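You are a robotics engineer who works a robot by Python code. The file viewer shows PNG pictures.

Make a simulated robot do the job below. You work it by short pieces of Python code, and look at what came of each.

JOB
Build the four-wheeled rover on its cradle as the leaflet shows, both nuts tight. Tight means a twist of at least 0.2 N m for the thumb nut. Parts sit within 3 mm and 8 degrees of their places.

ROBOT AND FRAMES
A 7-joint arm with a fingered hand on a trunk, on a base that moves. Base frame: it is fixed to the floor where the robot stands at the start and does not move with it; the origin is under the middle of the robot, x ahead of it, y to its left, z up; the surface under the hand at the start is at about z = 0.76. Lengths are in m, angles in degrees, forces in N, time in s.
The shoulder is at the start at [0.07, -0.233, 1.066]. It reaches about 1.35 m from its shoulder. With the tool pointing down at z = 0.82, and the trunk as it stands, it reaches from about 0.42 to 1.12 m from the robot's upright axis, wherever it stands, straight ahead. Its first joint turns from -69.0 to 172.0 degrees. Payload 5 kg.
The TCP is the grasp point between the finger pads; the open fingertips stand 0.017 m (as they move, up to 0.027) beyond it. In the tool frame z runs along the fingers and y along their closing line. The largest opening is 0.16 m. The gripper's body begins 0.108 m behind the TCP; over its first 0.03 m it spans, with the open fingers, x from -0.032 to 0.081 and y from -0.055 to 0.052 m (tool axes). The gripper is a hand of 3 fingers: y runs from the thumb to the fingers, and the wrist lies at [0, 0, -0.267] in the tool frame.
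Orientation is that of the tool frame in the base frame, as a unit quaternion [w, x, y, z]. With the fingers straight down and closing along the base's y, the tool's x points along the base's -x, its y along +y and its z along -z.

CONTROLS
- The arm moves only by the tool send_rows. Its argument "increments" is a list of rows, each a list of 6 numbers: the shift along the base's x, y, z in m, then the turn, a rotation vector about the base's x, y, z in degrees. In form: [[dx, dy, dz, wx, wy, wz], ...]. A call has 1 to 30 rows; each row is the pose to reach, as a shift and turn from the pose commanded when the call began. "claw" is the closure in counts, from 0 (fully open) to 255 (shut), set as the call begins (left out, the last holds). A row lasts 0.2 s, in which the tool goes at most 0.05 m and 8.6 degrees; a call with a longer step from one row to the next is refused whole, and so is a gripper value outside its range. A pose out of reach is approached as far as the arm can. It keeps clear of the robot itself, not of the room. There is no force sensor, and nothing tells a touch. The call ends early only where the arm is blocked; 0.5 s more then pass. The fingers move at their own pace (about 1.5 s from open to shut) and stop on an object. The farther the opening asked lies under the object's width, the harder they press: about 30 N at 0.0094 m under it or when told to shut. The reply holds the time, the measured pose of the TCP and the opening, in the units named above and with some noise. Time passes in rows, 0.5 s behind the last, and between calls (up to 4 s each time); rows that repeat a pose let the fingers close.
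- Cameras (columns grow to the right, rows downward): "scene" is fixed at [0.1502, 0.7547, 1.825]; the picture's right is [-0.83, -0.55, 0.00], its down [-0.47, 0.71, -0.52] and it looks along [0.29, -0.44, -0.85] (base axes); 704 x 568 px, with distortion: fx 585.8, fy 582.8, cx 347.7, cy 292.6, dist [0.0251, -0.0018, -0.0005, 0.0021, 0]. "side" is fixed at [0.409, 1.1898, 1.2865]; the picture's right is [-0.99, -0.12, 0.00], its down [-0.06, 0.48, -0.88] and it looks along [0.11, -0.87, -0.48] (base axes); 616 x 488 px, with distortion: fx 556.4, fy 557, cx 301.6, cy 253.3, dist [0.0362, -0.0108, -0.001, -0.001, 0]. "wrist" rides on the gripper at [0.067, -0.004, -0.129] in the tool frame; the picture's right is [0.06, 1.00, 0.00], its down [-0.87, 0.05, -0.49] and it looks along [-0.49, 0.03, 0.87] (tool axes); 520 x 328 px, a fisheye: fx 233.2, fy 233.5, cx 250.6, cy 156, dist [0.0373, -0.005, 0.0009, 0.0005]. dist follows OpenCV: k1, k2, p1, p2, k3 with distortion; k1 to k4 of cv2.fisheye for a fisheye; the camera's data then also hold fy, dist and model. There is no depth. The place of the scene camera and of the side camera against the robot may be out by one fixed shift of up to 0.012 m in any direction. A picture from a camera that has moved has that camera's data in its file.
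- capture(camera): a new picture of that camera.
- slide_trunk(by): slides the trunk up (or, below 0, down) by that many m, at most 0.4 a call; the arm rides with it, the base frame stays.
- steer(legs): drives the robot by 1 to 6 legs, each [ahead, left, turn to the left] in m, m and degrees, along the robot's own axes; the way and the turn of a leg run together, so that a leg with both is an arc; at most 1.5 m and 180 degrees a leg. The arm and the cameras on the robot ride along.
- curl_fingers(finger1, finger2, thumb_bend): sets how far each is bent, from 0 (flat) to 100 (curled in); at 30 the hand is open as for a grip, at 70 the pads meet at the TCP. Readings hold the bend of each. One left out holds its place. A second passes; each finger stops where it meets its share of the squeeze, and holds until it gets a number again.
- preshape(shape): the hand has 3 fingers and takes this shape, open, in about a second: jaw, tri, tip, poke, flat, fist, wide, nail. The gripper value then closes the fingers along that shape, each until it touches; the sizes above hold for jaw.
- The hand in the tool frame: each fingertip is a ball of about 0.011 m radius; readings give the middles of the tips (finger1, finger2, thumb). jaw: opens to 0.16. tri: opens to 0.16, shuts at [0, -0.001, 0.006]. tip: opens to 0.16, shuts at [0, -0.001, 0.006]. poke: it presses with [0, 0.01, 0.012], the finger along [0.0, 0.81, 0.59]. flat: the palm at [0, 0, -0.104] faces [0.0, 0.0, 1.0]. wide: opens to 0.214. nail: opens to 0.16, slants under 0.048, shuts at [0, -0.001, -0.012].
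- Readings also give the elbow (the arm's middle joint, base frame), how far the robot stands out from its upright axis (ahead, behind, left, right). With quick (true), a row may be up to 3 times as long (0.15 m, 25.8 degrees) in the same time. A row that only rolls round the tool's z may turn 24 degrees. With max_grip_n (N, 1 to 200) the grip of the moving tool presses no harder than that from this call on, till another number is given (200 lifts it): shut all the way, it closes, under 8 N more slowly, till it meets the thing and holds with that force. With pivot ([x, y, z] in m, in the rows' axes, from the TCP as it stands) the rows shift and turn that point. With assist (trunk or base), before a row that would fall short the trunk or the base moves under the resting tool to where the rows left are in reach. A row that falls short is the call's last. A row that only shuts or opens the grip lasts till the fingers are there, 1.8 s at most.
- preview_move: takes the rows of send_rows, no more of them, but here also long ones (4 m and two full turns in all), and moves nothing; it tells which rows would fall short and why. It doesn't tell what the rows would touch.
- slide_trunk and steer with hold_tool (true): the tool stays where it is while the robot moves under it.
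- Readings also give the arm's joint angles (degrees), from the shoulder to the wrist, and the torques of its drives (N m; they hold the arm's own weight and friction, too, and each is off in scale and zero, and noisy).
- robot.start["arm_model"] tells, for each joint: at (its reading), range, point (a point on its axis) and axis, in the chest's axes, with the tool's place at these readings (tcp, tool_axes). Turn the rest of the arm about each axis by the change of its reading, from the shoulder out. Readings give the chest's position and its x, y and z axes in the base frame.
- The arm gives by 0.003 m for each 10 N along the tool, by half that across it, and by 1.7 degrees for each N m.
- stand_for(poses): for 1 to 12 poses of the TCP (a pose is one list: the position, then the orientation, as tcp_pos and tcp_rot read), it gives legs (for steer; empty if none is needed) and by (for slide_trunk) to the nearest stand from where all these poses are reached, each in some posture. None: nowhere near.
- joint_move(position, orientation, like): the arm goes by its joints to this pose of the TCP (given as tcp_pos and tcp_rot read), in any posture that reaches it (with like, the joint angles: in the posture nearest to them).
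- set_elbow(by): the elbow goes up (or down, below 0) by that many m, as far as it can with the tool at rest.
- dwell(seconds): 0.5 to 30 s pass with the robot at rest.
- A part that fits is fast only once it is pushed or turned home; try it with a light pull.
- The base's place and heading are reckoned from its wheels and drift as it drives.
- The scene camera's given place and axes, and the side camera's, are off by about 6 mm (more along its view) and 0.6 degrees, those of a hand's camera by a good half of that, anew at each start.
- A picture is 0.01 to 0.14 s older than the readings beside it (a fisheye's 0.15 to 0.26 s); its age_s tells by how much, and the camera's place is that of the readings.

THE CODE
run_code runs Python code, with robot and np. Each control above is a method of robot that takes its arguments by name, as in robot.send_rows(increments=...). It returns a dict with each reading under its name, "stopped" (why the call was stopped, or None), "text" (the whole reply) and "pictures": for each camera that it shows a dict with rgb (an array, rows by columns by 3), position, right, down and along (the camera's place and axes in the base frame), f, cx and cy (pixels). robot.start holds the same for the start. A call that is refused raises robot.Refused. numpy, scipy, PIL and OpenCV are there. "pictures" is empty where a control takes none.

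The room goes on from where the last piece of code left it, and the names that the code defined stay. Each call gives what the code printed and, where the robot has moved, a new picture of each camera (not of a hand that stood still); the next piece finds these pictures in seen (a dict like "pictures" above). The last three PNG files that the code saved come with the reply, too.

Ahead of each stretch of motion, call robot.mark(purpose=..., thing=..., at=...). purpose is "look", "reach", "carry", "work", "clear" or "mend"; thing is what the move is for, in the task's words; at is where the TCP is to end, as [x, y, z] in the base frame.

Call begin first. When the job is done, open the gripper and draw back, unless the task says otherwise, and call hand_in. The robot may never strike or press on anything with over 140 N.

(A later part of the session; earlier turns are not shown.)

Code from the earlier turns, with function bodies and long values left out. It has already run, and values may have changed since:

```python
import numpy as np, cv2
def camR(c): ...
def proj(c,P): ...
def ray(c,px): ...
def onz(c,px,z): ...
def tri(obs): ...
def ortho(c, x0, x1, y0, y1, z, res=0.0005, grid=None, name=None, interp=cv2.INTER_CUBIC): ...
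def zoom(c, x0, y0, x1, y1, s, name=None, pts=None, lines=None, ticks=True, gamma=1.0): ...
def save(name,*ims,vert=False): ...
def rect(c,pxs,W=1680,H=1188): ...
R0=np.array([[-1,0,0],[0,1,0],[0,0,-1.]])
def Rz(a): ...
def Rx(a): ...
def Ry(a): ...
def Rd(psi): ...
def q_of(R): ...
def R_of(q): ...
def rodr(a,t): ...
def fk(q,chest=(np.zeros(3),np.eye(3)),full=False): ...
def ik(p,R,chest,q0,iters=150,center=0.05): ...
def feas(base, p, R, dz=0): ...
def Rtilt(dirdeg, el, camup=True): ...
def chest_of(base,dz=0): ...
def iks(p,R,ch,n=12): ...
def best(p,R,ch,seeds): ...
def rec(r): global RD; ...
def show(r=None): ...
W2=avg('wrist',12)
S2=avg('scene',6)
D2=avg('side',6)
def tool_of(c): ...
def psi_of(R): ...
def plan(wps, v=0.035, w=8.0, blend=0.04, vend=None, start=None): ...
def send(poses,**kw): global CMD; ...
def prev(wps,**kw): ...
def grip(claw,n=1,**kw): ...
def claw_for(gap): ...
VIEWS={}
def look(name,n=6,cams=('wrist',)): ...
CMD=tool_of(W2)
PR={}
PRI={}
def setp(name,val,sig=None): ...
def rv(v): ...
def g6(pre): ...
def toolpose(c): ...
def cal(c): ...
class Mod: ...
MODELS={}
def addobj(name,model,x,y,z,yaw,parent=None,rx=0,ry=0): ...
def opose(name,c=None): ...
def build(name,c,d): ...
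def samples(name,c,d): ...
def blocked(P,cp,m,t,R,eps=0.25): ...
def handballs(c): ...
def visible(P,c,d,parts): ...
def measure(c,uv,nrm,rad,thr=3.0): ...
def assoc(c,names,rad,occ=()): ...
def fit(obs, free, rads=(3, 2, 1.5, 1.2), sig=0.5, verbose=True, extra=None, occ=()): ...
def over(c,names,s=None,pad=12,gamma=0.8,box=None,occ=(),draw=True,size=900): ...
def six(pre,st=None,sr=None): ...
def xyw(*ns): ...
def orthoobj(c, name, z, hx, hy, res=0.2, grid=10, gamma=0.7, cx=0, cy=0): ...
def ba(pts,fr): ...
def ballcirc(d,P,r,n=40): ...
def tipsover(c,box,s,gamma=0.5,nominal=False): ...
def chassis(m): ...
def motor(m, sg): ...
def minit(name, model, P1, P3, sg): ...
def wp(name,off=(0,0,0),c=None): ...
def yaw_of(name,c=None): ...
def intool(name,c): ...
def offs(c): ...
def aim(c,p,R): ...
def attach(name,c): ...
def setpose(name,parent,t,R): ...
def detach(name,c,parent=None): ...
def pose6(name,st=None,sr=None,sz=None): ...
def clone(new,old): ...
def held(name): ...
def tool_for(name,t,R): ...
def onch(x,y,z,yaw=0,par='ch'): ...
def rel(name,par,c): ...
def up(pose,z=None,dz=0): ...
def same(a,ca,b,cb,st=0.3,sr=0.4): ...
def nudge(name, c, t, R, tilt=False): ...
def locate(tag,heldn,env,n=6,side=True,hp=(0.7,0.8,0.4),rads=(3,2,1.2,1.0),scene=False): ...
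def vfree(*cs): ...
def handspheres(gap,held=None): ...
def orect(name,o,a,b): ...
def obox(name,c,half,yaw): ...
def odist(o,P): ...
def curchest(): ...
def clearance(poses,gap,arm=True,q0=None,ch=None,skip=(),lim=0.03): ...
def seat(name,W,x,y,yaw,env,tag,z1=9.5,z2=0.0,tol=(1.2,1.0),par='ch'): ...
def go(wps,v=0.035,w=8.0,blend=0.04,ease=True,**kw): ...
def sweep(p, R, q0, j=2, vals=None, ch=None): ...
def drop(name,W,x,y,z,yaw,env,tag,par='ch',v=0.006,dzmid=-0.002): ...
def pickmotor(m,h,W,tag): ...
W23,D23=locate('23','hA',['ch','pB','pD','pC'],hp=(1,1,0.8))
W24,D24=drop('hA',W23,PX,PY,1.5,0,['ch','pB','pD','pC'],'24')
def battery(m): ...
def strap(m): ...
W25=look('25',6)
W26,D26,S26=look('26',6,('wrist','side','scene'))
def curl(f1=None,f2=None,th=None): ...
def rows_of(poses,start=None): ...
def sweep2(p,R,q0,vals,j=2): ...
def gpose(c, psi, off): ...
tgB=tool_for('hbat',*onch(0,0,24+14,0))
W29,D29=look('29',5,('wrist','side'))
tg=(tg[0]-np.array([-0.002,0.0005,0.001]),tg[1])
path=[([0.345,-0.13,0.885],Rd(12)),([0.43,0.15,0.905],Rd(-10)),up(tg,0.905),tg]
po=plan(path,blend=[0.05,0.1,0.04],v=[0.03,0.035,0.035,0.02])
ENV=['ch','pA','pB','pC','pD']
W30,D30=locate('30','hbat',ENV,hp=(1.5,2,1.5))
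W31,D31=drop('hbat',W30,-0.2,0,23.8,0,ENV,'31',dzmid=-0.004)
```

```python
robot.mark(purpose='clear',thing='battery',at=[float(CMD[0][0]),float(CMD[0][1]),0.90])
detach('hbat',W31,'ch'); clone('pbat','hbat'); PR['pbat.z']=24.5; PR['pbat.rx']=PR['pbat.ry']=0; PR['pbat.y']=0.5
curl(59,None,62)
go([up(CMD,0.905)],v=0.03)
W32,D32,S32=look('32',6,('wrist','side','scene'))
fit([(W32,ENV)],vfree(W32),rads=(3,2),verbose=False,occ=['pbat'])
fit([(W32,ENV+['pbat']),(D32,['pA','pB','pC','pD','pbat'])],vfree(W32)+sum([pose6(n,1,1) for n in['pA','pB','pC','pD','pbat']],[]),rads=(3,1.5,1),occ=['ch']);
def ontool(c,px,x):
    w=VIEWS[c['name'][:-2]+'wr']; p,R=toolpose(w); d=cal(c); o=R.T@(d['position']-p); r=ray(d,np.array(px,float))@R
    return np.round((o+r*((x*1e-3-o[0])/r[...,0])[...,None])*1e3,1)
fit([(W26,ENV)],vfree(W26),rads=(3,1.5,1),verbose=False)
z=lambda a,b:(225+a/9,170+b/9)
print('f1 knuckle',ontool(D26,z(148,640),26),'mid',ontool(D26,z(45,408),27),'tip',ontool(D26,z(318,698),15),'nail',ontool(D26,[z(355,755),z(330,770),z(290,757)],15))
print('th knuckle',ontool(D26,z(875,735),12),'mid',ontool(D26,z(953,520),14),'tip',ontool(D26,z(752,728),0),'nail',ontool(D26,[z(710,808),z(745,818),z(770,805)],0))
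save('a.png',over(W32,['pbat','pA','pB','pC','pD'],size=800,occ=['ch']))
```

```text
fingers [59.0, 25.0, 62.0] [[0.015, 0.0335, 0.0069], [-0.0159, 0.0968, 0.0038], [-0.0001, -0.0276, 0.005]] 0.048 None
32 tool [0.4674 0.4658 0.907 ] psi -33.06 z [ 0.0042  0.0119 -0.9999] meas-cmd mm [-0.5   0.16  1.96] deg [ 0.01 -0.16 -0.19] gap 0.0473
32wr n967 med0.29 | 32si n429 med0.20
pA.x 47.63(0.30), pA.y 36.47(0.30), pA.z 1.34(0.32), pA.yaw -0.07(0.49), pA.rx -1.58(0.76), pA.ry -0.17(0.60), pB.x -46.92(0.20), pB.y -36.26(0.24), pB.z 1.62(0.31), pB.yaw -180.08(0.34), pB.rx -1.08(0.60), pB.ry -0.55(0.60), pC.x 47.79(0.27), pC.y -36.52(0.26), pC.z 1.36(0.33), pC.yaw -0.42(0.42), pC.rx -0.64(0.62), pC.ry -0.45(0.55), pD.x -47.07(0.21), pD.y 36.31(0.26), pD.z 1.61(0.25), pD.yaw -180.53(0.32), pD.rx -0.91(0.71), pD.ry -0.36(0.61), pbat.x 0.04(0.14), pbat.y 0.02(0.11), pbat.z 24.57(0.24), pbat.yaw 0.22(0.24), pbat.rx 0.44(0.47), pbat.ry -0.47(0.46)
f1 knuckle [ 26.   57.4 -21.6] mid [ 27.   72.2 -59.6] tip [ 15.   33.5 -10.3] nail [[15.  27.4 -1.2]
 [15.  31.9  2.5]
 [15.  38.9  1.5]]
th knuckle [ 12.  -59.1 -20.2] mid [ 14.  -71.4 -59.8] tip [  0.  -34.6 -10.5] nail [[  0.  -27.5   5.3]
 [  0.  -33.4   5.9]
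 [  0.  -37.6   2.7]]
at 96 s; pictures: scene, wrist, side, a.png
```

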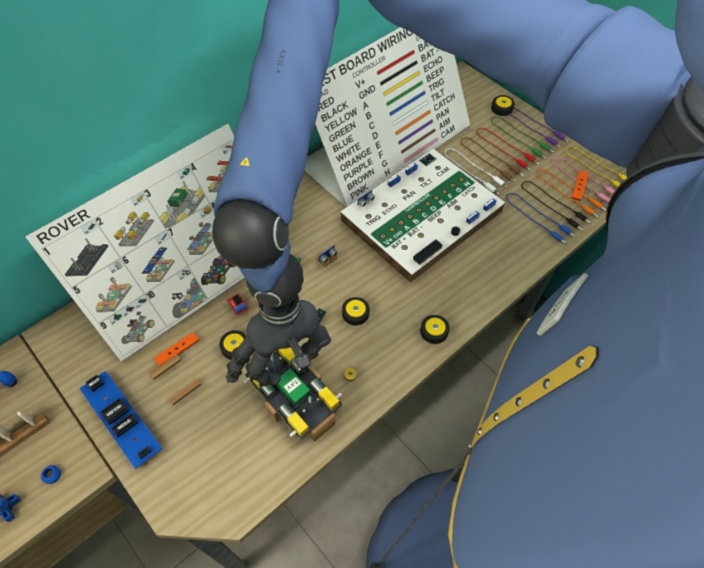

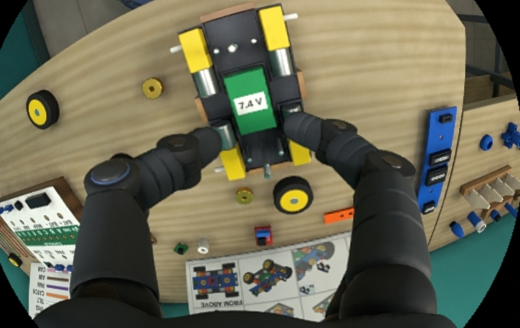

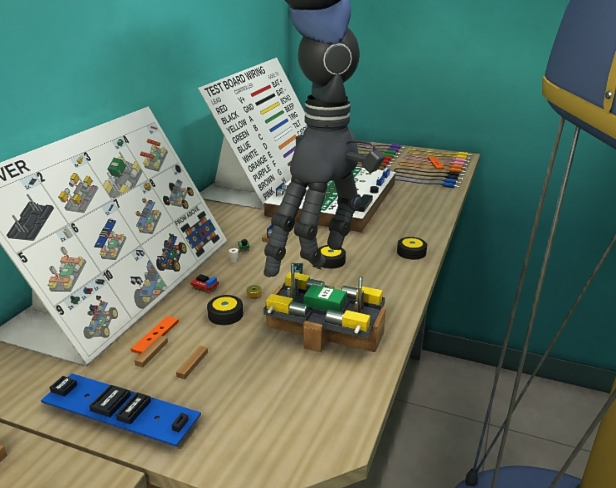

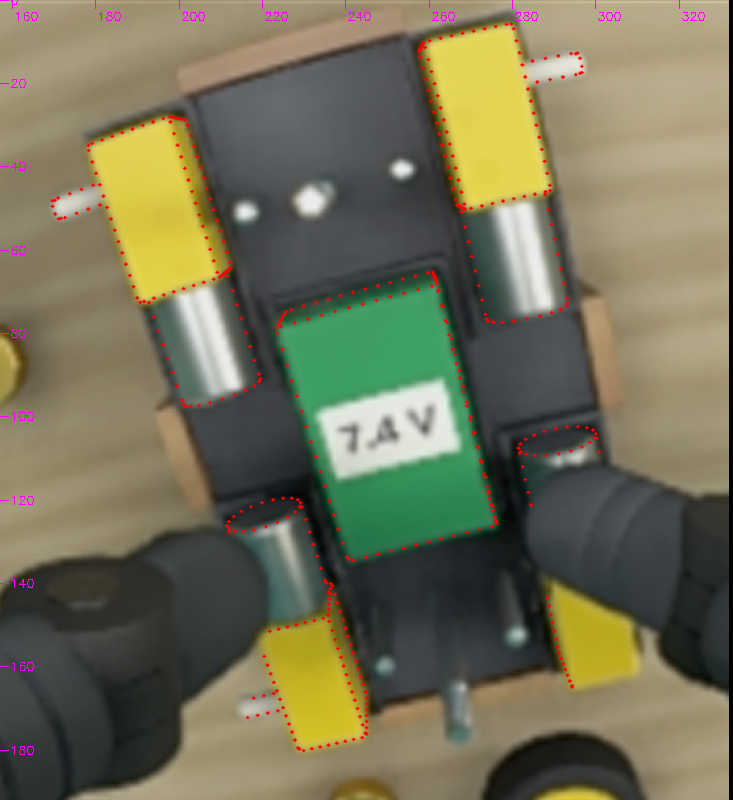

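```python
for k,v,s in [('r.x',32,3),('r.y',5,1),('r.h',8,2)]: setp(k,v,s)
MODELS['rail']=lambda m:m.box(-PR['r.x'],PR['r.x'],-PR['r.y'],PR['r.y'],0,PR['r.h'],n=(16,4,3),wb=0.6)
e=onz(cal(S2),np.array([(151.5,376.5),(179.5,358),(171.5,401.5),(198.8,380.5)]),0.768)*1e3; print(e)
addobj('r1','rail',*e[:2].mean(0)[:2],0,75,'table'); addobj('r2','rail',*e[2:].mean(0)[:2],0,75,'table')
OB=[(c,['s1','r1','r2']) for c in(S2,D2,W2,W23,W24,W25)]
fit(OB,xyw('r1','r2')+['r.x','r.y','r.h'],rads=(3,2));
fit(OB,xyw('r1','r2')+['r.x','r.y','r.h']+pose6('s1',2,0.5)+['s.x','s.y','s.t'],rads=(1.5,1));
print(rel('r1','s1',None))
save('a.png',over(W25,['s1','r1'],size=700),orthoobj(W2,'s1',0,70,60,res=0.17))
```

```text
[[717.3111 593.187  768.    ]
 [699.0591 533.3162 768.    ]
 [649.6665 609.9779 768.    ]
 [635.1988 548.6357 768.    ]]
2sc n274 med0.20 | 2si n257 med0.26 | 2wr n289 med0.31 | 23wr n208 med0.37 | 24wr n201 med0.24 | 25wr n218 med0.34
r1.x 711.32(0.15), r1.y 561.94(0.17), r1.yaw 75.63(0.33), r2.x 643.77(0.13), r2.y 580.13(0.16), r2.yaw 75.25(0.30), r.x 31.80(0.14), r.y 5.53(0.10), r.h 8.58(0.18)
2sc n262 med0.21 | 2si n252 med0.21 | 2wr n287 med0.27 | 23wr n186 med0.27 | 24wr n187 med0.26 | 25wr n205 med0.21
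r1.x 712.64(0.14), r1.y 561.74(0.17), r1.yaw 75.60(0.29), r2.x 644.65(0.12), r2.y 579.98(0.17), r2.yaw 75.57(0.29), r.x 31.90(0.14), r.y 6.75(0.07), r.h 9.07(0.18), s1.x 722.01(0.15), s1.y 519.92(0.09), s1.z 765.25(0.18), s1.yaw 73.21(0.23), s1.rx -0.04(0.28), s1.ry -0.95(0.45), s.x 46.30(0.12), s.y 10.73(0.10), s.t 5.30(0.33)
(array([37.31, 21.13, -5.14]), array([0.93, 0.2 , 2.39]))
at 96 s; pictures: a.png
```

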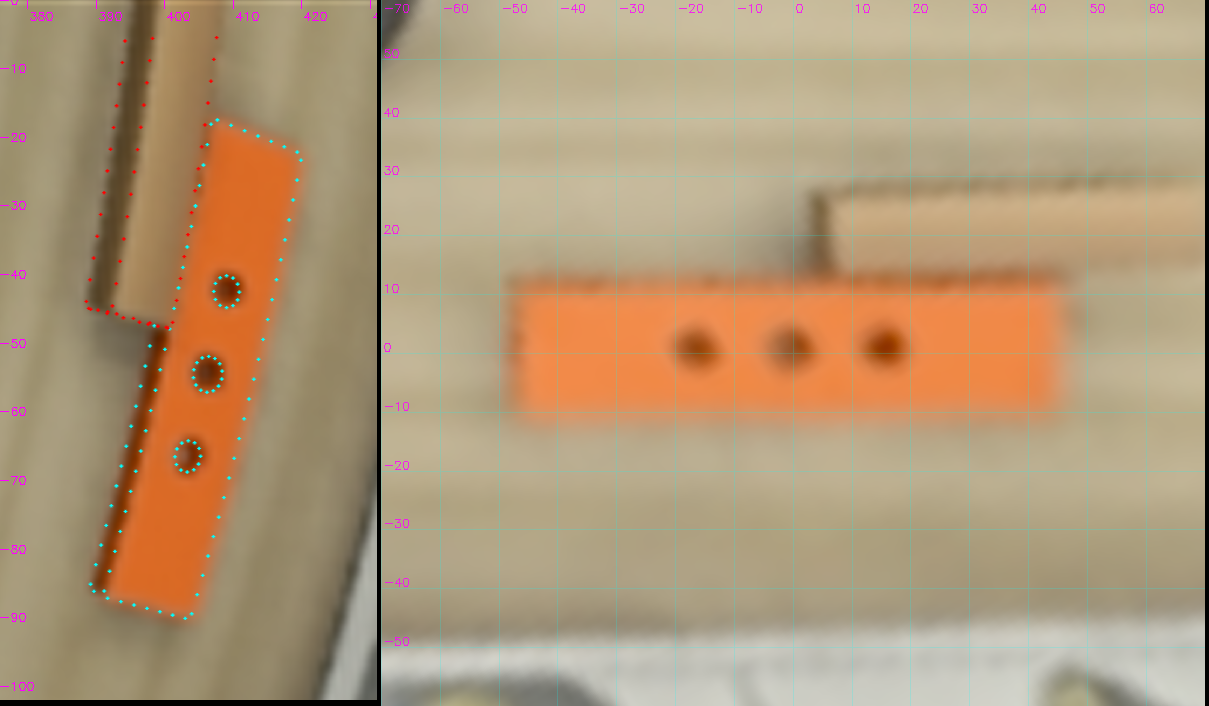

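```python
def handspheres_nail(gap):
    S=[]; yt=gap/2+0.0105
    def seg(a,b,r0,r1,n=4):
        for s in np.linspace(0,1,n): S.append(np.r_[np.array(a)+(np.array(b)-np.array(a))*s,r0+(r1-r0)*s])
    for x,sg,k in((0.015,1,0),(-0.015,1,0),(0,-1,0.0015)):
        a=(x,sg*yt,-0.012); b=(x,sg*(yt+0.0245),-0.021); c=(x,sg*(0.072+(yt-0.034)*0.65),-0.06); d=(x,sg*0.033,-0.112)
        seg(a,b,0.0095+k,0.0095+k,3); seg(b,c,0.0095+k,0.012+k); seg(c,d,0.012+k,0.014+k,5)
    return np.r_[np.array(S),handspheres_jaw(0.05)[36:]]
handspheres_jaw=globals().get('handspheres_jaw',handspheres)
def handspheres(gap): return handspheres_nail(-gap) if gap<0 else handspheres_jaw(gap)
psi=yaw_of('s1'); c1=wp('s1',(-20,0,0)); Rg=Rz(psi)@Rx(-3)@R0; print(Rg[:,2],Rg[:,1])
gp=(np.array([c1[0],c1[1],0.763]),Rg); hov=up(gp,0.792)
path=[([0.60,0.485,0.90],Rd(25)),(hov[0]+[-0.02,0,0.04],Rz(-8)@Rg),hov]
po=plan(path,blend=[0.08,0.03]); clearance(po,-0.02); clearance([gp],-0.019,arm=False)
robot.mark(purpose='reach',thing='first strap',at=[float(x) for x in gp[0]])
rec(robot.preshape(shape='nail')); RD['cmd']=CMD
send(po,claw=claw_for(0.020),max_grip_n=10); show()
W33,D33=look('33',6,('wrist','side'))
save('a.png',tipsover(D33,(115,235,225,345),9,gamma=0.55))
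```

```text
[ 0.0501 -0.0151 -0.9986] [-0.9561  0.2885 -0.0523]
{'leaf': (np.float64(17.7), 17, 26)} rows 18 ik err 0.0000 margin (np.float64(14.7), 0, array([  92.,   23., -114.,  128.,  -69.,  -13.,  140.])) q end [  85.   19. -116.   92.  -63.   -8.    7.]
{'leaf': (np.float64(3.5), 0, 26), 'leafbase': (np.float64(12.0), 0, 26)} rows 1 ik err 0.0000 margin (99, None) q end [  92.   23. -114.  130.  -70.  -14.  145.]
t 100.6 stop None p [0.7137 0.4991 0.7916] psi 73.07 z [ 0.0507 -0.0147 -0.9986] gap 0.0197 q [90.7, 16.7, -123.9, 94.1, -56.9, -5.0, 11.6] 
  tau [56.87, 1.97, 14.21, -0.62, -0.2, -0.22, -0.23] tips [[0.0146, 0.0201, -0.0105], [-0.0147, 0.0217, -0.0117], [0.0005, -0.0214, -0.0122]] base [-0.0282, 0.4374, 7.7] chest [-0.021, 0.4309, 1.409]
33 tool [0.7141 0.5011 0.7916] psi 72.96 z [ 0.0509 -0.0143 -0.9986] meas-cmd mm [-2.17  0.31 -0.36] deg [ 0.06 -0.05 -0.24] gap 0.0197
at 101 s; pictures: scene, wrist, side, a.png
```

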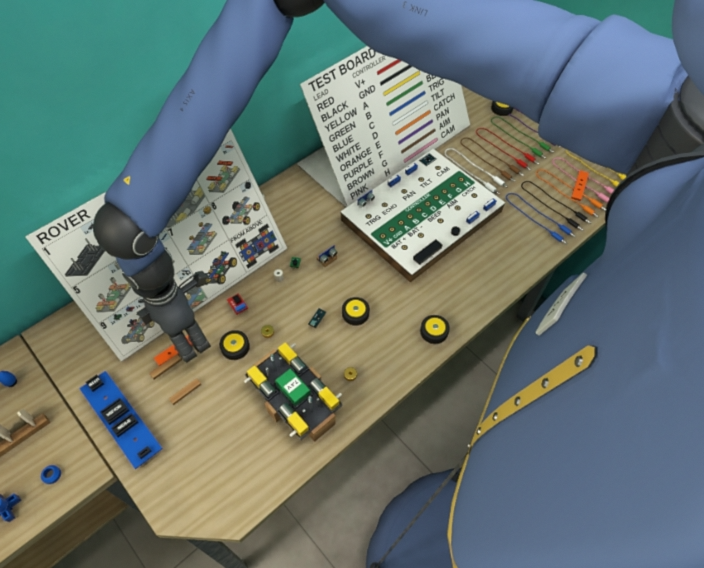

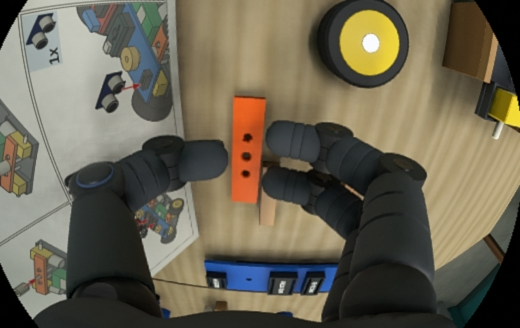

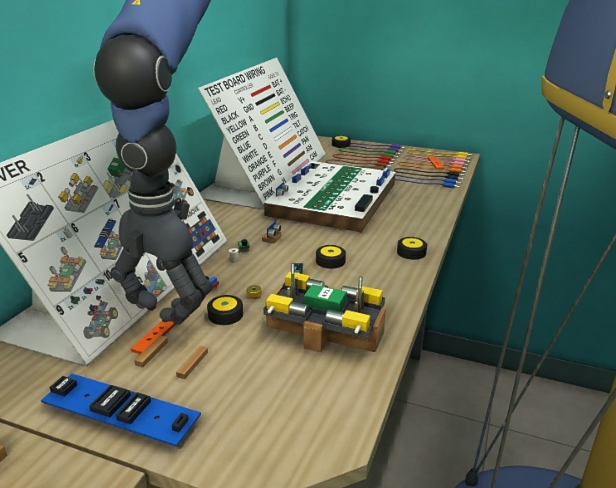

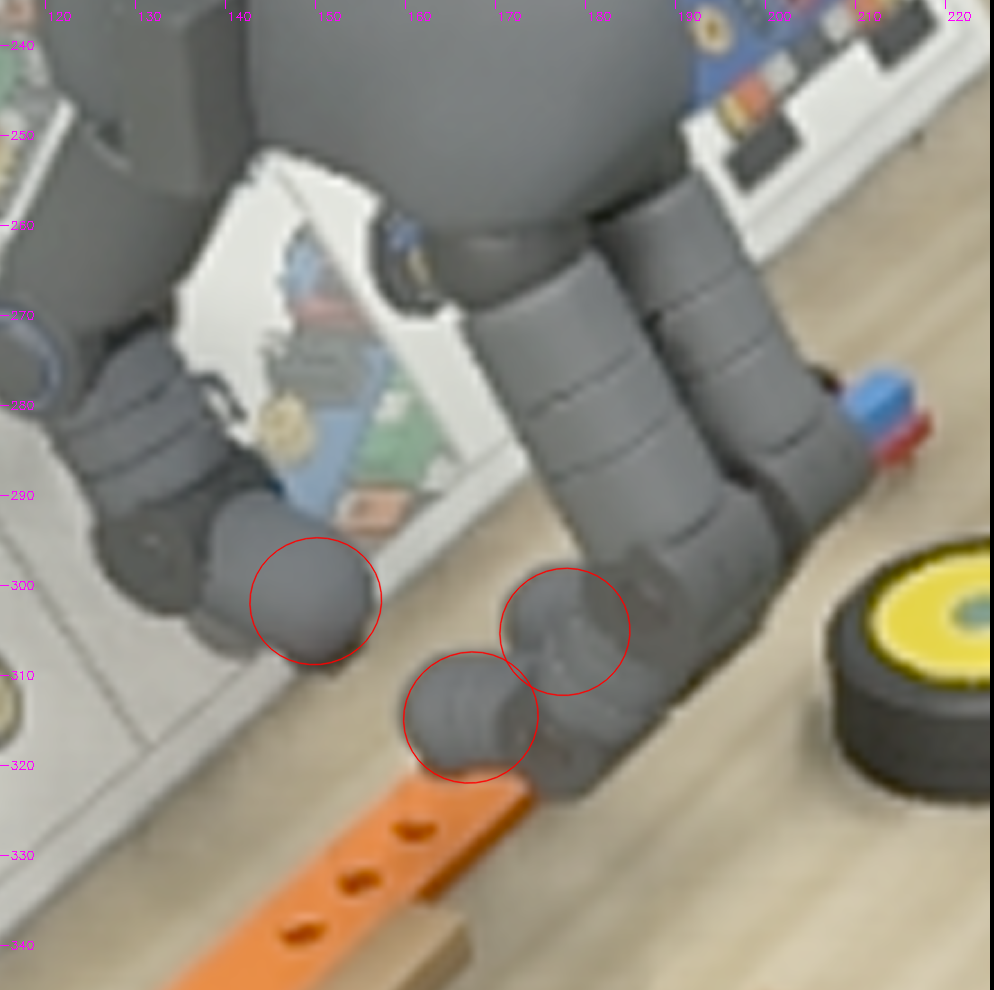

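```python
fit([(W33,['s1','r1','ch','pC'])],vfree(W33),rads=(4,2),verbose=2)
fit([(W33,['s1','r1','ch','pC']),(D2,['s1']),(S2,['s1']),(W24,['s1'])],vfree(W33)+pose6('s1',2,0.5)+['s.x','s.y','s.t','s.r0','s.r1','s.p'],rads=(1.5,1),verbose=2)
z=lambda a,b:(115+a/9,235+b/9)
print('th knuckle',ontool(D33,z(150,548),-12),'mid',ontool(D33,z(12,365),-14),'tip',ontool(D33,z(312,600),0))
print(intool('s1',W33),offs(W33)[0]*1e3)
e=onz(cal(W33),np.array([(181,60),(185,130),(195,225)]),0.762); t,R=opose('s1'); print((e-t)@R*1e3)
save('a.png',over(W33,['s1'],size=800,pad=45,gamma=0.6))
im=zoom(W33,10,0,200,180,7,ticks=False); save('b.png',np.ascontiguousarray(np.rot90(im,-1)))
```

```text
33wr n229 med0.38
v33wr.x 0.63(0.10), v33wr.y 0.50(0.11), v33wr.z 0.37(0.19), v33wr.rx 0.14(0.10), v33wr.ry -0.05(0.09), v33wr.rz -0.01(0.05)
33wr n228 med0.19 | 2si n121 med0.21 | 2sc n123 med0.17 | 24wr n113 med0.17
v33wr.x 0.61(0.13), v33wr.y 0.45(0.16), v33wr.z 0.24(0.23), v33wr.rx 0.05(0.11), v33wr.ry -0.03(0.10), v33wr.rz -0.06(0.06), s1.x 722.05(0.11), s1.y 519.84(0.10), s1.z 764.82(0.13), s1.yaw 73.30(0.12), s1.rx 0.01(0.22), s1.ry -0.41(0.37), s.x 46.13(0.12), s.y 11.09(0.06), s.t 5.17(0.35), s.r0 3.58(0.11), s.r1 3.09(0.08), s.p 16.11(0.11)
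th knuckle [-12.  -44.3 -23.4] mid [-14.  -67.5 -54.8] tip [  0.  -20.8 -12.8]
(array([ 19.6114,  -0.2408, -27.1448]), array([ 2.6569, -0.0194,  0.3955])) [-1.5644  0.7606 -0.1277]
[[-70.503  -48.6494  -2.993 ]
 [-17.332  -48.2477  -3.1083]
 [ 86.2398 -48.3593  -3.339 ]]
at 101 s; pictures: a.png, b.png
```

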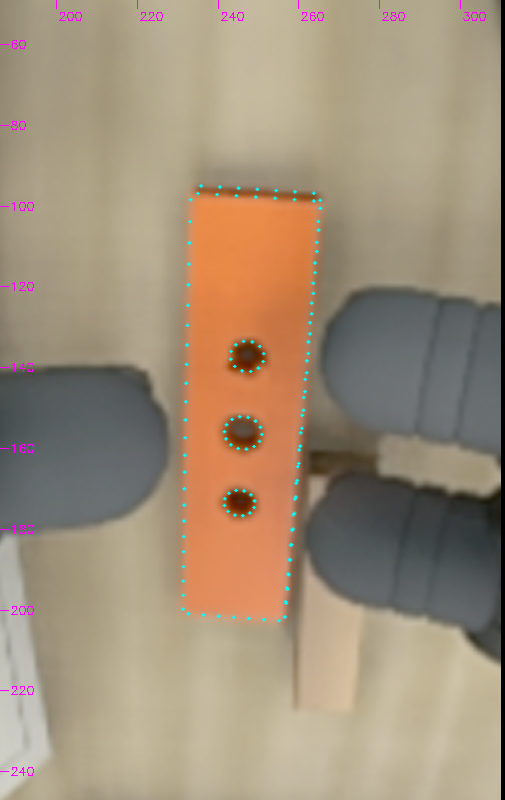

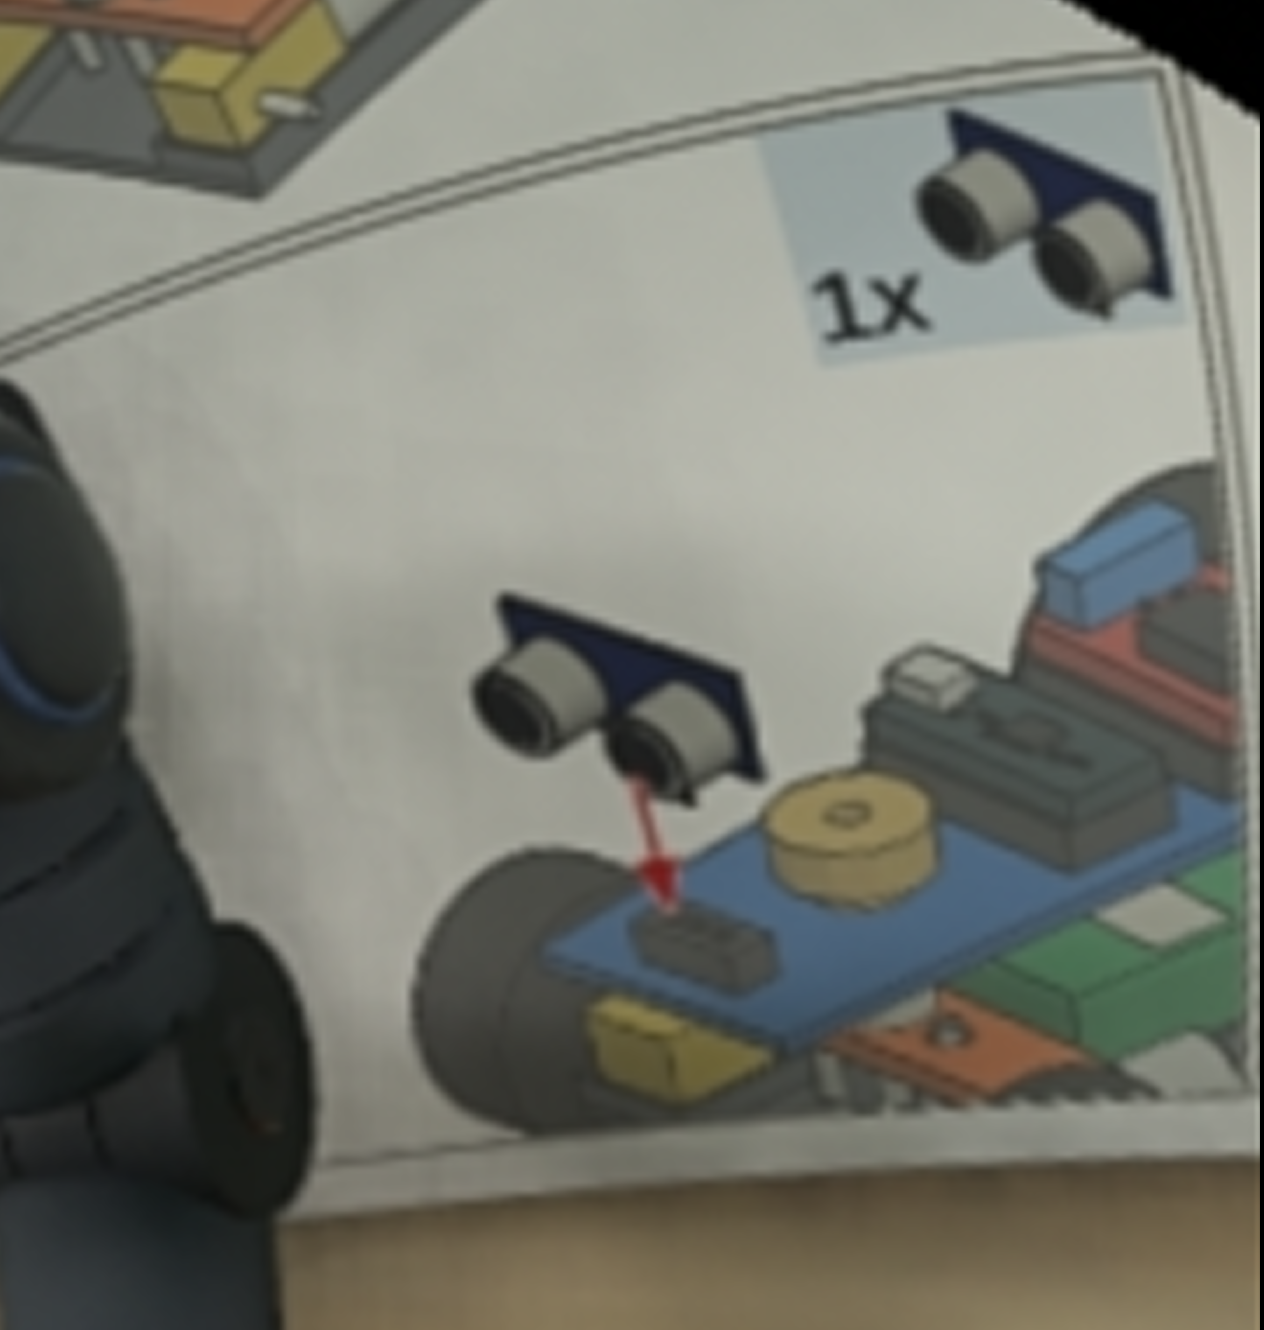

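```python
c1=wp('s1',(-20.5,0.3,0)); Rg=Rz(yaw_of('s1'))@Rx(-3)@R0
go([aim(W33,np.array([c1[0],c1[1],0.7605]),Rg)],v=0.012); show()
W34,D34=look('34',6,('wrist','side'))
fit([(W34,['s1','r1','ch','pC'])],vfree(W34),rads=(4,2,1.2),verbose=2)
print(intool('s1',W34),offs(W34)[0]*1e3,toolpose(W34)[0])
save('a.png',over(W34,['s1'],size=700,pad=45,gamma=0.6),tipsover(D34,(115,275,205,355),9,gamma=0.55))
```

```text
t 101.9 stop None p [0.7143 0.4997 0.7611] psi 73.48 z [ 0.0524 -0.0133 -0.9985] gap 0.0197 q [88.3, 16.1, -124.5, 91.7, -55.5, -5.9, 9.7] 
  tau [56.43, 1.81, 13.61, -0.4, -0.26, -0.37, -0.17] tips [[0.0146, 0.0201, -0.0105], [-0.0147, 0.0217, -0.0117], [0.0005, -0.0214, -0.0122]] base [-0.0282, 0.4374, 7.7] chest [-0.0212, 0.431, 1.409]
34 tool [0.7158 0.5019 0.7616] psi 73.56 z [ 0.0509 -0.0109 -0.9986] meas-cmd mm [-1.59  2.34  0.98] deg [ 0.33 -0.12 -0.03] gap 0.0197
34wr n177 med0.27
v34wr.x -0.35(0.08), v34wr.y -1.04(0.14), v34wr.z -0.32(0.25), v34wr.rx 0.02(0.11), v34wr.ry 0.02(0.11), v34wr.rz -0.14(0.06)
(array([20.1015, -1.0404,  3.3973]), array([ 2.5675,  0.1134, -0.1318])) [-1.9405  1.3022  0.6665] [0.7155 0.5008 0.7613]
at 102 s; pictures: scene, wrist, side, a.png
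```

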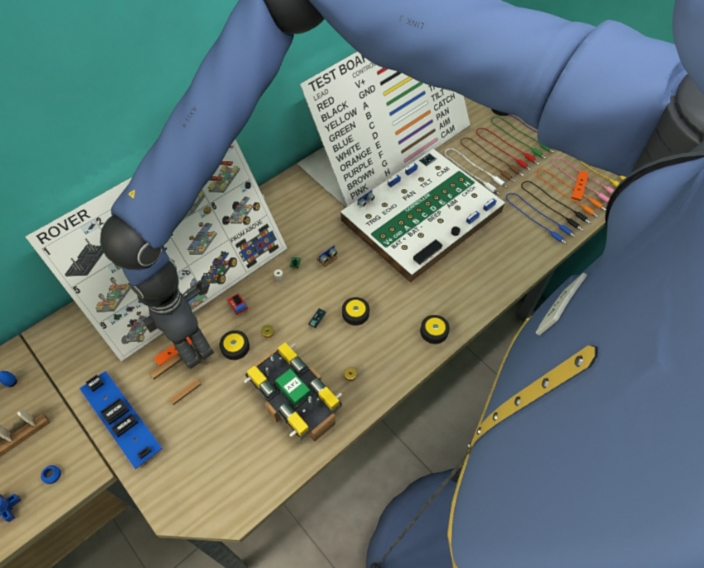

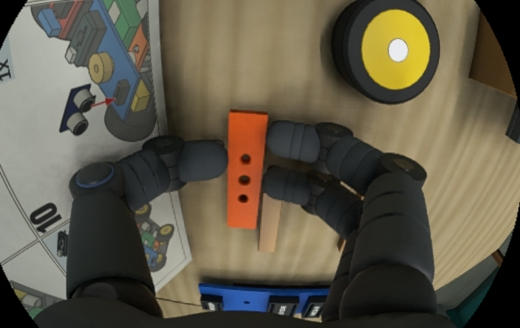

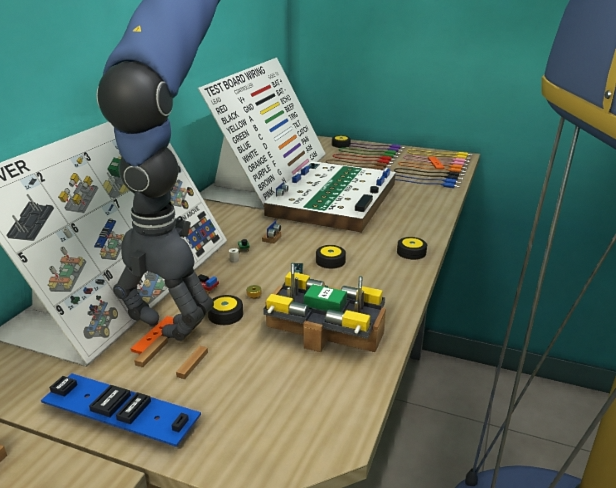

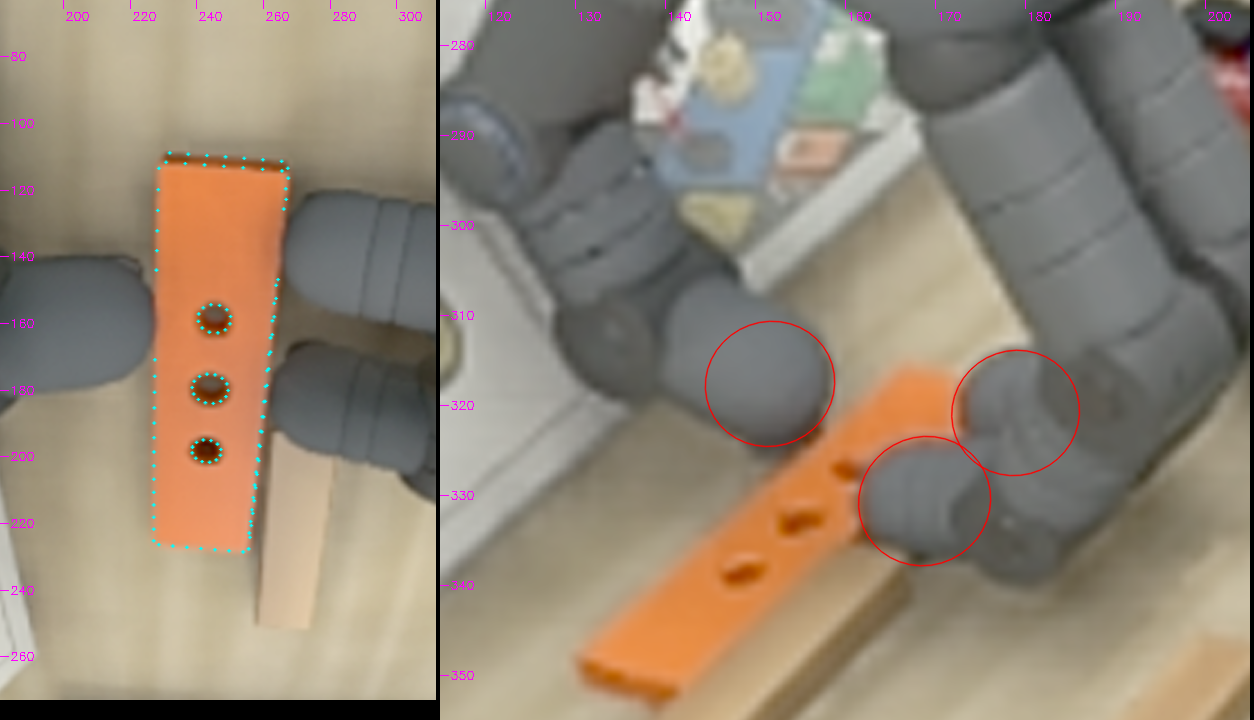

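```python
send([up(CMD,dz=-0.0015)]); show()
grip(255,max_grip_n=6); show()
W35,D35=look('35',6,('wrist','side'))
fit([(W35,['r1','ch','pC'])],vfree(W35),rads=(3,2,1.2),verbose=2,occ=['s1'])
clone('hs1','s1'); attach('hs1',W35); fit([(W35,['hs1']),(D35,['hs1'])],pose6('hs1',2,3,1),rads=(3,2,1.2),occ=['r1'])
print(offs(W35)[0]*1e3,toolpose(W35)[0],opose('hs1',W35)[0])
save('a.png',over(W35,['hs1'],size=700,pad=45,gamma=0.6),tipsover(D35,(115,275,205,355),9,gamma=0.55))
```

```text
t 102.4 stop None p [0.715  0.499  0.7623] psi 73.48 z [ 0.0551 -0.0137 -0.9984] gap 0.0196 q [88.3, 16.1, -124.6, 91.6, -55.5, -6.1, 9.7] 
  tau [56.35, 1.76, 13.42, -0.84, -0.29, -0.45, -0.18] tips [[0.0146, 0.0201, -0.0105], [-0.0147, 0.0217, -0.0117], [0.0005, -0.0214, -0.0122]] base [-0.0282, 0.4374, 7.7] chest [-0.0215, 0.431, 1.409]
t 103.4 stop None p [0.7152 0.4971 0.7605] psi 73.49 z [ 0.0535 -0.0149 -0.9985] gap 0.0157 q [88.3, 16.2, -124.6, 91.7, -55.4, -6.1, 9.6] 
  tau [55.46, 1.69, 14.45, -0.77, -0.24, -0.09, -0.29] tips [[0.0154, 0.0173, -0.0119], [-0.0153, 0.0183, -0.0122], [0.0005, -0.0207, -0.0127]] base [-0.0282, 0.4374, 7.7] chest [-0.0213, 0.431, 1.409]
35 tool [0.7166 0.4978 0.7612] psi 73.49 z [ 0.0515 -0.0112 -0.9986] meas-cmd mm [-0.84 -1.71  2.08] deg [ 0.32 -0.15 -0.1 ] gap 0.0157
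35wr n54 med0.38
v35wr.x -1.05(0.22), v35wr.y -0.14(0.67), v35wr.z 0.61(0.56), v35wr.rx 0.02(0.12), v35wr.ry -0.03(0.12), v35wr.rz 0.05(0.11)
35wr n96 med0.35 | 35si n73 med0.23
hs1.x 22.39(0.13), hs1.y -1.33(0.07), hs1.z 1.96(0.20), hs1.yaw 1.13(0.15), hs1.rx 2.54(1.02), hs1.ry -1.72(0.28)
[-1.8883 -1.8553  2.696 ] [0.7156 0.4977 0.7618] [0.7231 0.5188 0.764 ]
at 103 s; pictures: scene, wrist, side, a.png
```

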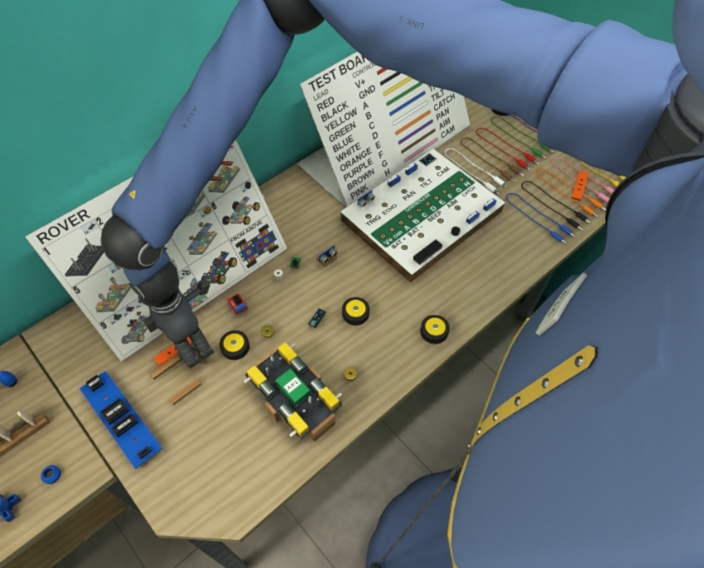

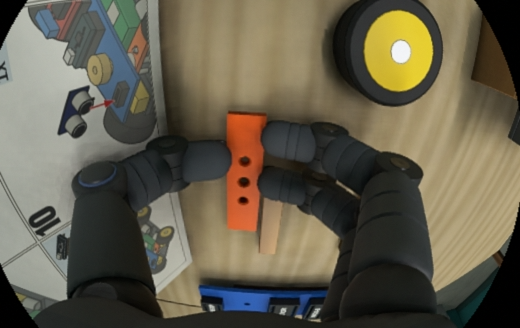

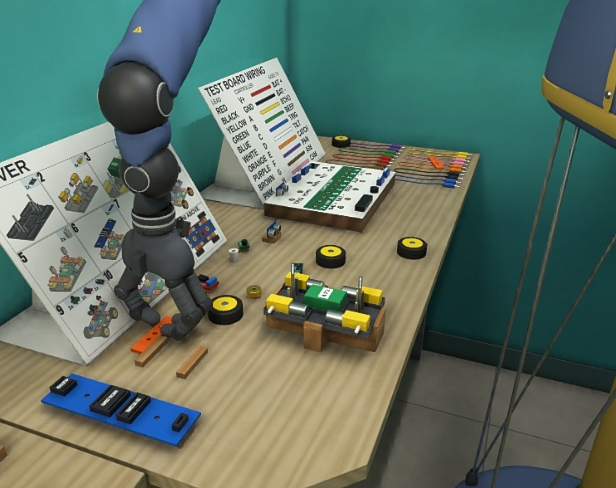

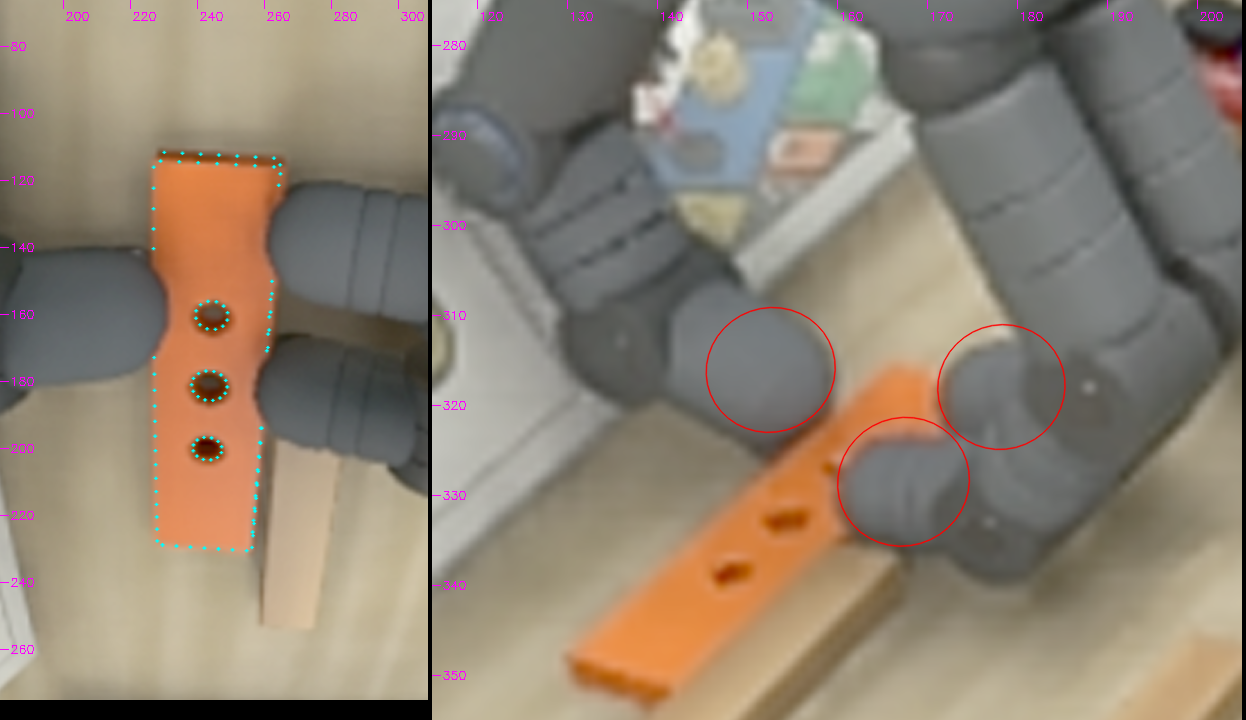

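```python
def seed(W,Wp,st=1.0,sr=0.15):
    dp,dR=offs(Wp); cp,cR=W['rd']['cmd']; p0,R0_=tool_of(W); n=vfree(W)
    t=(cp+dp-p0)*1e3
    for k,v in zip(n[:3],t): PR[k]=float(v); PRI[k]=(float(v)*0.7,st)
    return n
robot.mark(purpose='carry',thing='first strap',at=[float(x) for x in onch(54,-22,26)[0]])
go([up(CMD,dz=0.035)],v=0.008); show()
W36,D36=look('36',6,('wrist','side'))
seed(W36,W33); fit([(W36,['r1','ch','pC'])],vfree(W36),rads=(3,2,1.2),verbose=2,occ=['hs1'])
PR['hs1.ry']=0; PR['hs1.z']=3.3; PR['hs1.x']=21
fit([(W36,['hs1']),(D36,['hs1'])],pose6('hs1',2,4,1.5),rads=(4,2,1.2,1),occ=['r1'])
save('a.png',over(W36,['hs1'],size=700,pad=45,gamma=0.6),over(D36,['hs1'],size=700,pad=20))
```

```text
t 104.9 stop None p [0.7152 0.4991 0.7952] psi 73.49 z [ 0.0535 -0.0149 -0.9985] gap 0.0143 q [90.5, 17.1, -123.1, 94.0, -57.5, -5.1, 10.7] 
  tau [56.47, 0.93, 14.91, -0.98, -0.38, -0.18, -0.25] tips [[0.0146, 0.018, -0.0121], [-0.0153, 0.0183, -0.0122], [0.0005, -0.0207, -0.0127]] base [-0.0282, 0.4374, 7.7] chest [-0.0212, 0.4309, 1.409]
36 tool [0.715  0.5012 0.7953] psi 73.54 z [ 0.0518 -0.0123 -0.9986] meas-cmd mm [-2.45  1.66  1.22] deg [ 0.26 -0.17 -0.05] gap 0.0143
36wr n85 med0.37
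v36wr.x 0.37(0.19), v36wr.y 0.09(0.21), v36wr.z -0.92(0.27), v36wr.rx 0.05(0.11), v36wr.ry -0.01(0.11), v36wr.rz -0.07(0.08)
36wr n89 med0.21 | 36si n86 med0.12
hs1.x 20.84(0.13), hs1.y -0.80(0.06), hs1.z 4.07(0.20), hs1.yaw 0.47(0.12), hs1.rx 0.01(1.01), hs1.ry 0.11(0.26)
at 105 s; pictures: scene, wrist, side, a.png
```

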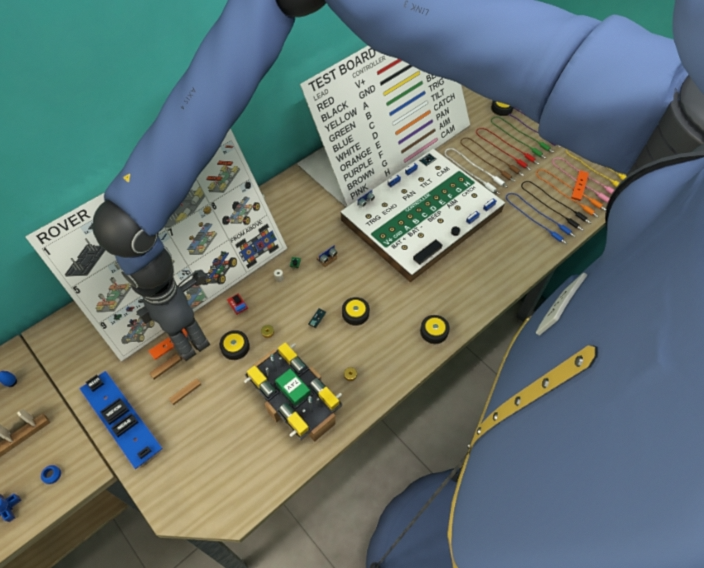

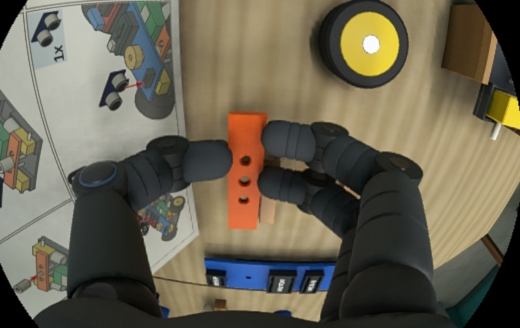

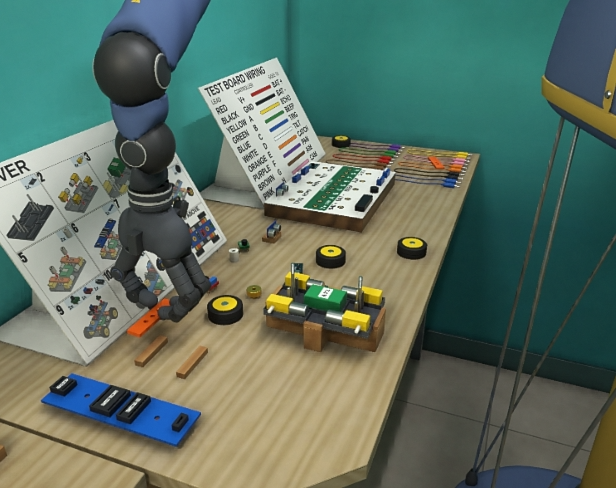

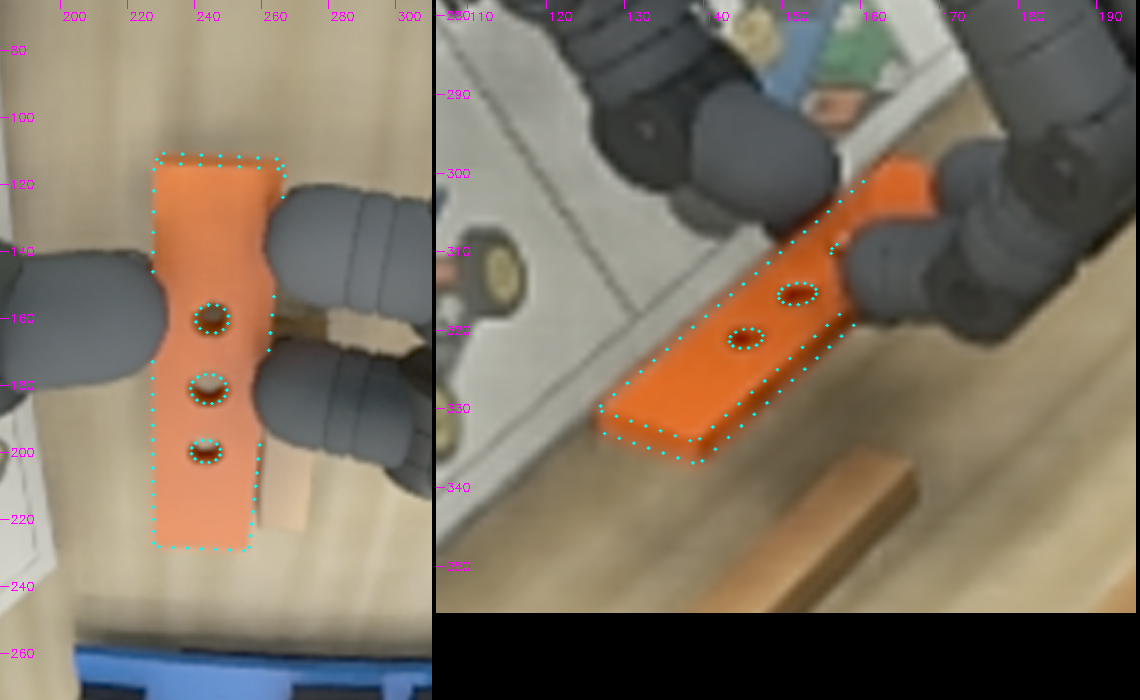

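```python
PR['hs1.rx']=0.5; PR['hs1.ry']=0
ENV=['ch','pA','pB','pC','pD','pbat']
tg=tool_for('hs1',*onch(54,0,77,90)); tg=(tg[0]-np.array([-0.0025,0.0012,0.001]),tg[1])
path=[(CMD[0]+[-0.02,0.0,0.05],CMD[1]),(tg[0]+[0.06,0.01,0.022],tg[1]),up(tg,dz=0.018),tg]
po=plan(path,blend=[0.03,0.04,0.012],v=[0.02,0.028,0.028,0.015]); clearance(po,-0.016); print(np.round(np.array([p for p,R in po]),3)[::2])
send(po); show()
W37,D37,S37=look('37',8,('wrist','side','scene'))
fit([(W37,ENV)],vfree(W37),rads=(4,2.5,1.5),verbose=False,occ=['hs1'])
fit([(W37,ENV+['hs1']),(D37,['hs1'])],vfree(W37)+pose6('hs1',1,1.5,1),rads=(3,2,1.2,1),verbose=2,occ=ENV)
print(rel('hs1','ch',W37),offs(W37)[0]*1e3)
save('a.png',over(W37,['hs1','ch'],size=800,gamma=0.6,box=(190,90,310,240),occ=ENV),over(D37,['hs1','ch'],size=800,occ=ENV,box=(265,230,325,310)))
```

```text
{'leaf': (np.float64(28.9), 0, 26)} rows 14 ik err 0.0000 margin (np.float64(15.6), 9, array([  92.,   27., -116.,  124.,  -68.,  -12.,   28.])) q end [  91.   27. -117.  125.  -68.  -14.   28.]
[[0.713 0.5   0.806]
 [0.694 0.497 0.84 ]
 [0.649 0.48  0.864]
 [0.601 0.461 0.884]
 [0.549 0.445 0.895]
 [0.509 0.438 0.885]
 [0.509 0.438 0.875]]
t 108.0 stop None p [0.5066 0.4373 0.8765] psi 75.05 z [ 0.0096 -0.0027 -0.9999] gap 0.0132 q [95.9, 23.9, -122.6, 125.6, -62.3, -13.2, 30.0] 
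  tau [47.03, 1.34, 13.13, 1.67, -0.23, -0.03, -0.3] tips [[0.0153, 0.0184, -0.0114], [-0.015, 0.0179, -0.0122], [-0.0006, -0.019, -0.0136]] base [-0.0282, 0.4374, 7.7] chest [-0.0222, 0.4299, 1.409]
37 tool [0.508  0.4385 0.8766] psi 74.90 z [ 0.0101 -0.001  -0.9999] meas-cmd mm [-1.42  0.46  1.71] deg [ 0.07 -0.09  0.16] gap 0.0132
37wr n586 med0.30 | 37si n101 med0.21
v37wr.x -2.23(0.13), v37wr.y 1.17(0.13), v37wr.z 0.10(0.21), v37wr.rx -0.05(0.10), v37wr.ry 0.06(0.09), v37wr.rz 0.01(0.05), hs1.x 20.86(0.15), hs1.y -0.66(0.06), hs1.z 3.74(0.24), hs1.yaw 0.34(0.11), hs1.rx -1.73(0.90), hs1.ry -1.08(0.25)
(array([52.57,  0.13, 77.49]), array([-2.27, -1.1 , 90.07])) [-3.6543  1.6303  1.809 ]
at 108 s; pictures: scene, wrist, side, a.png
```

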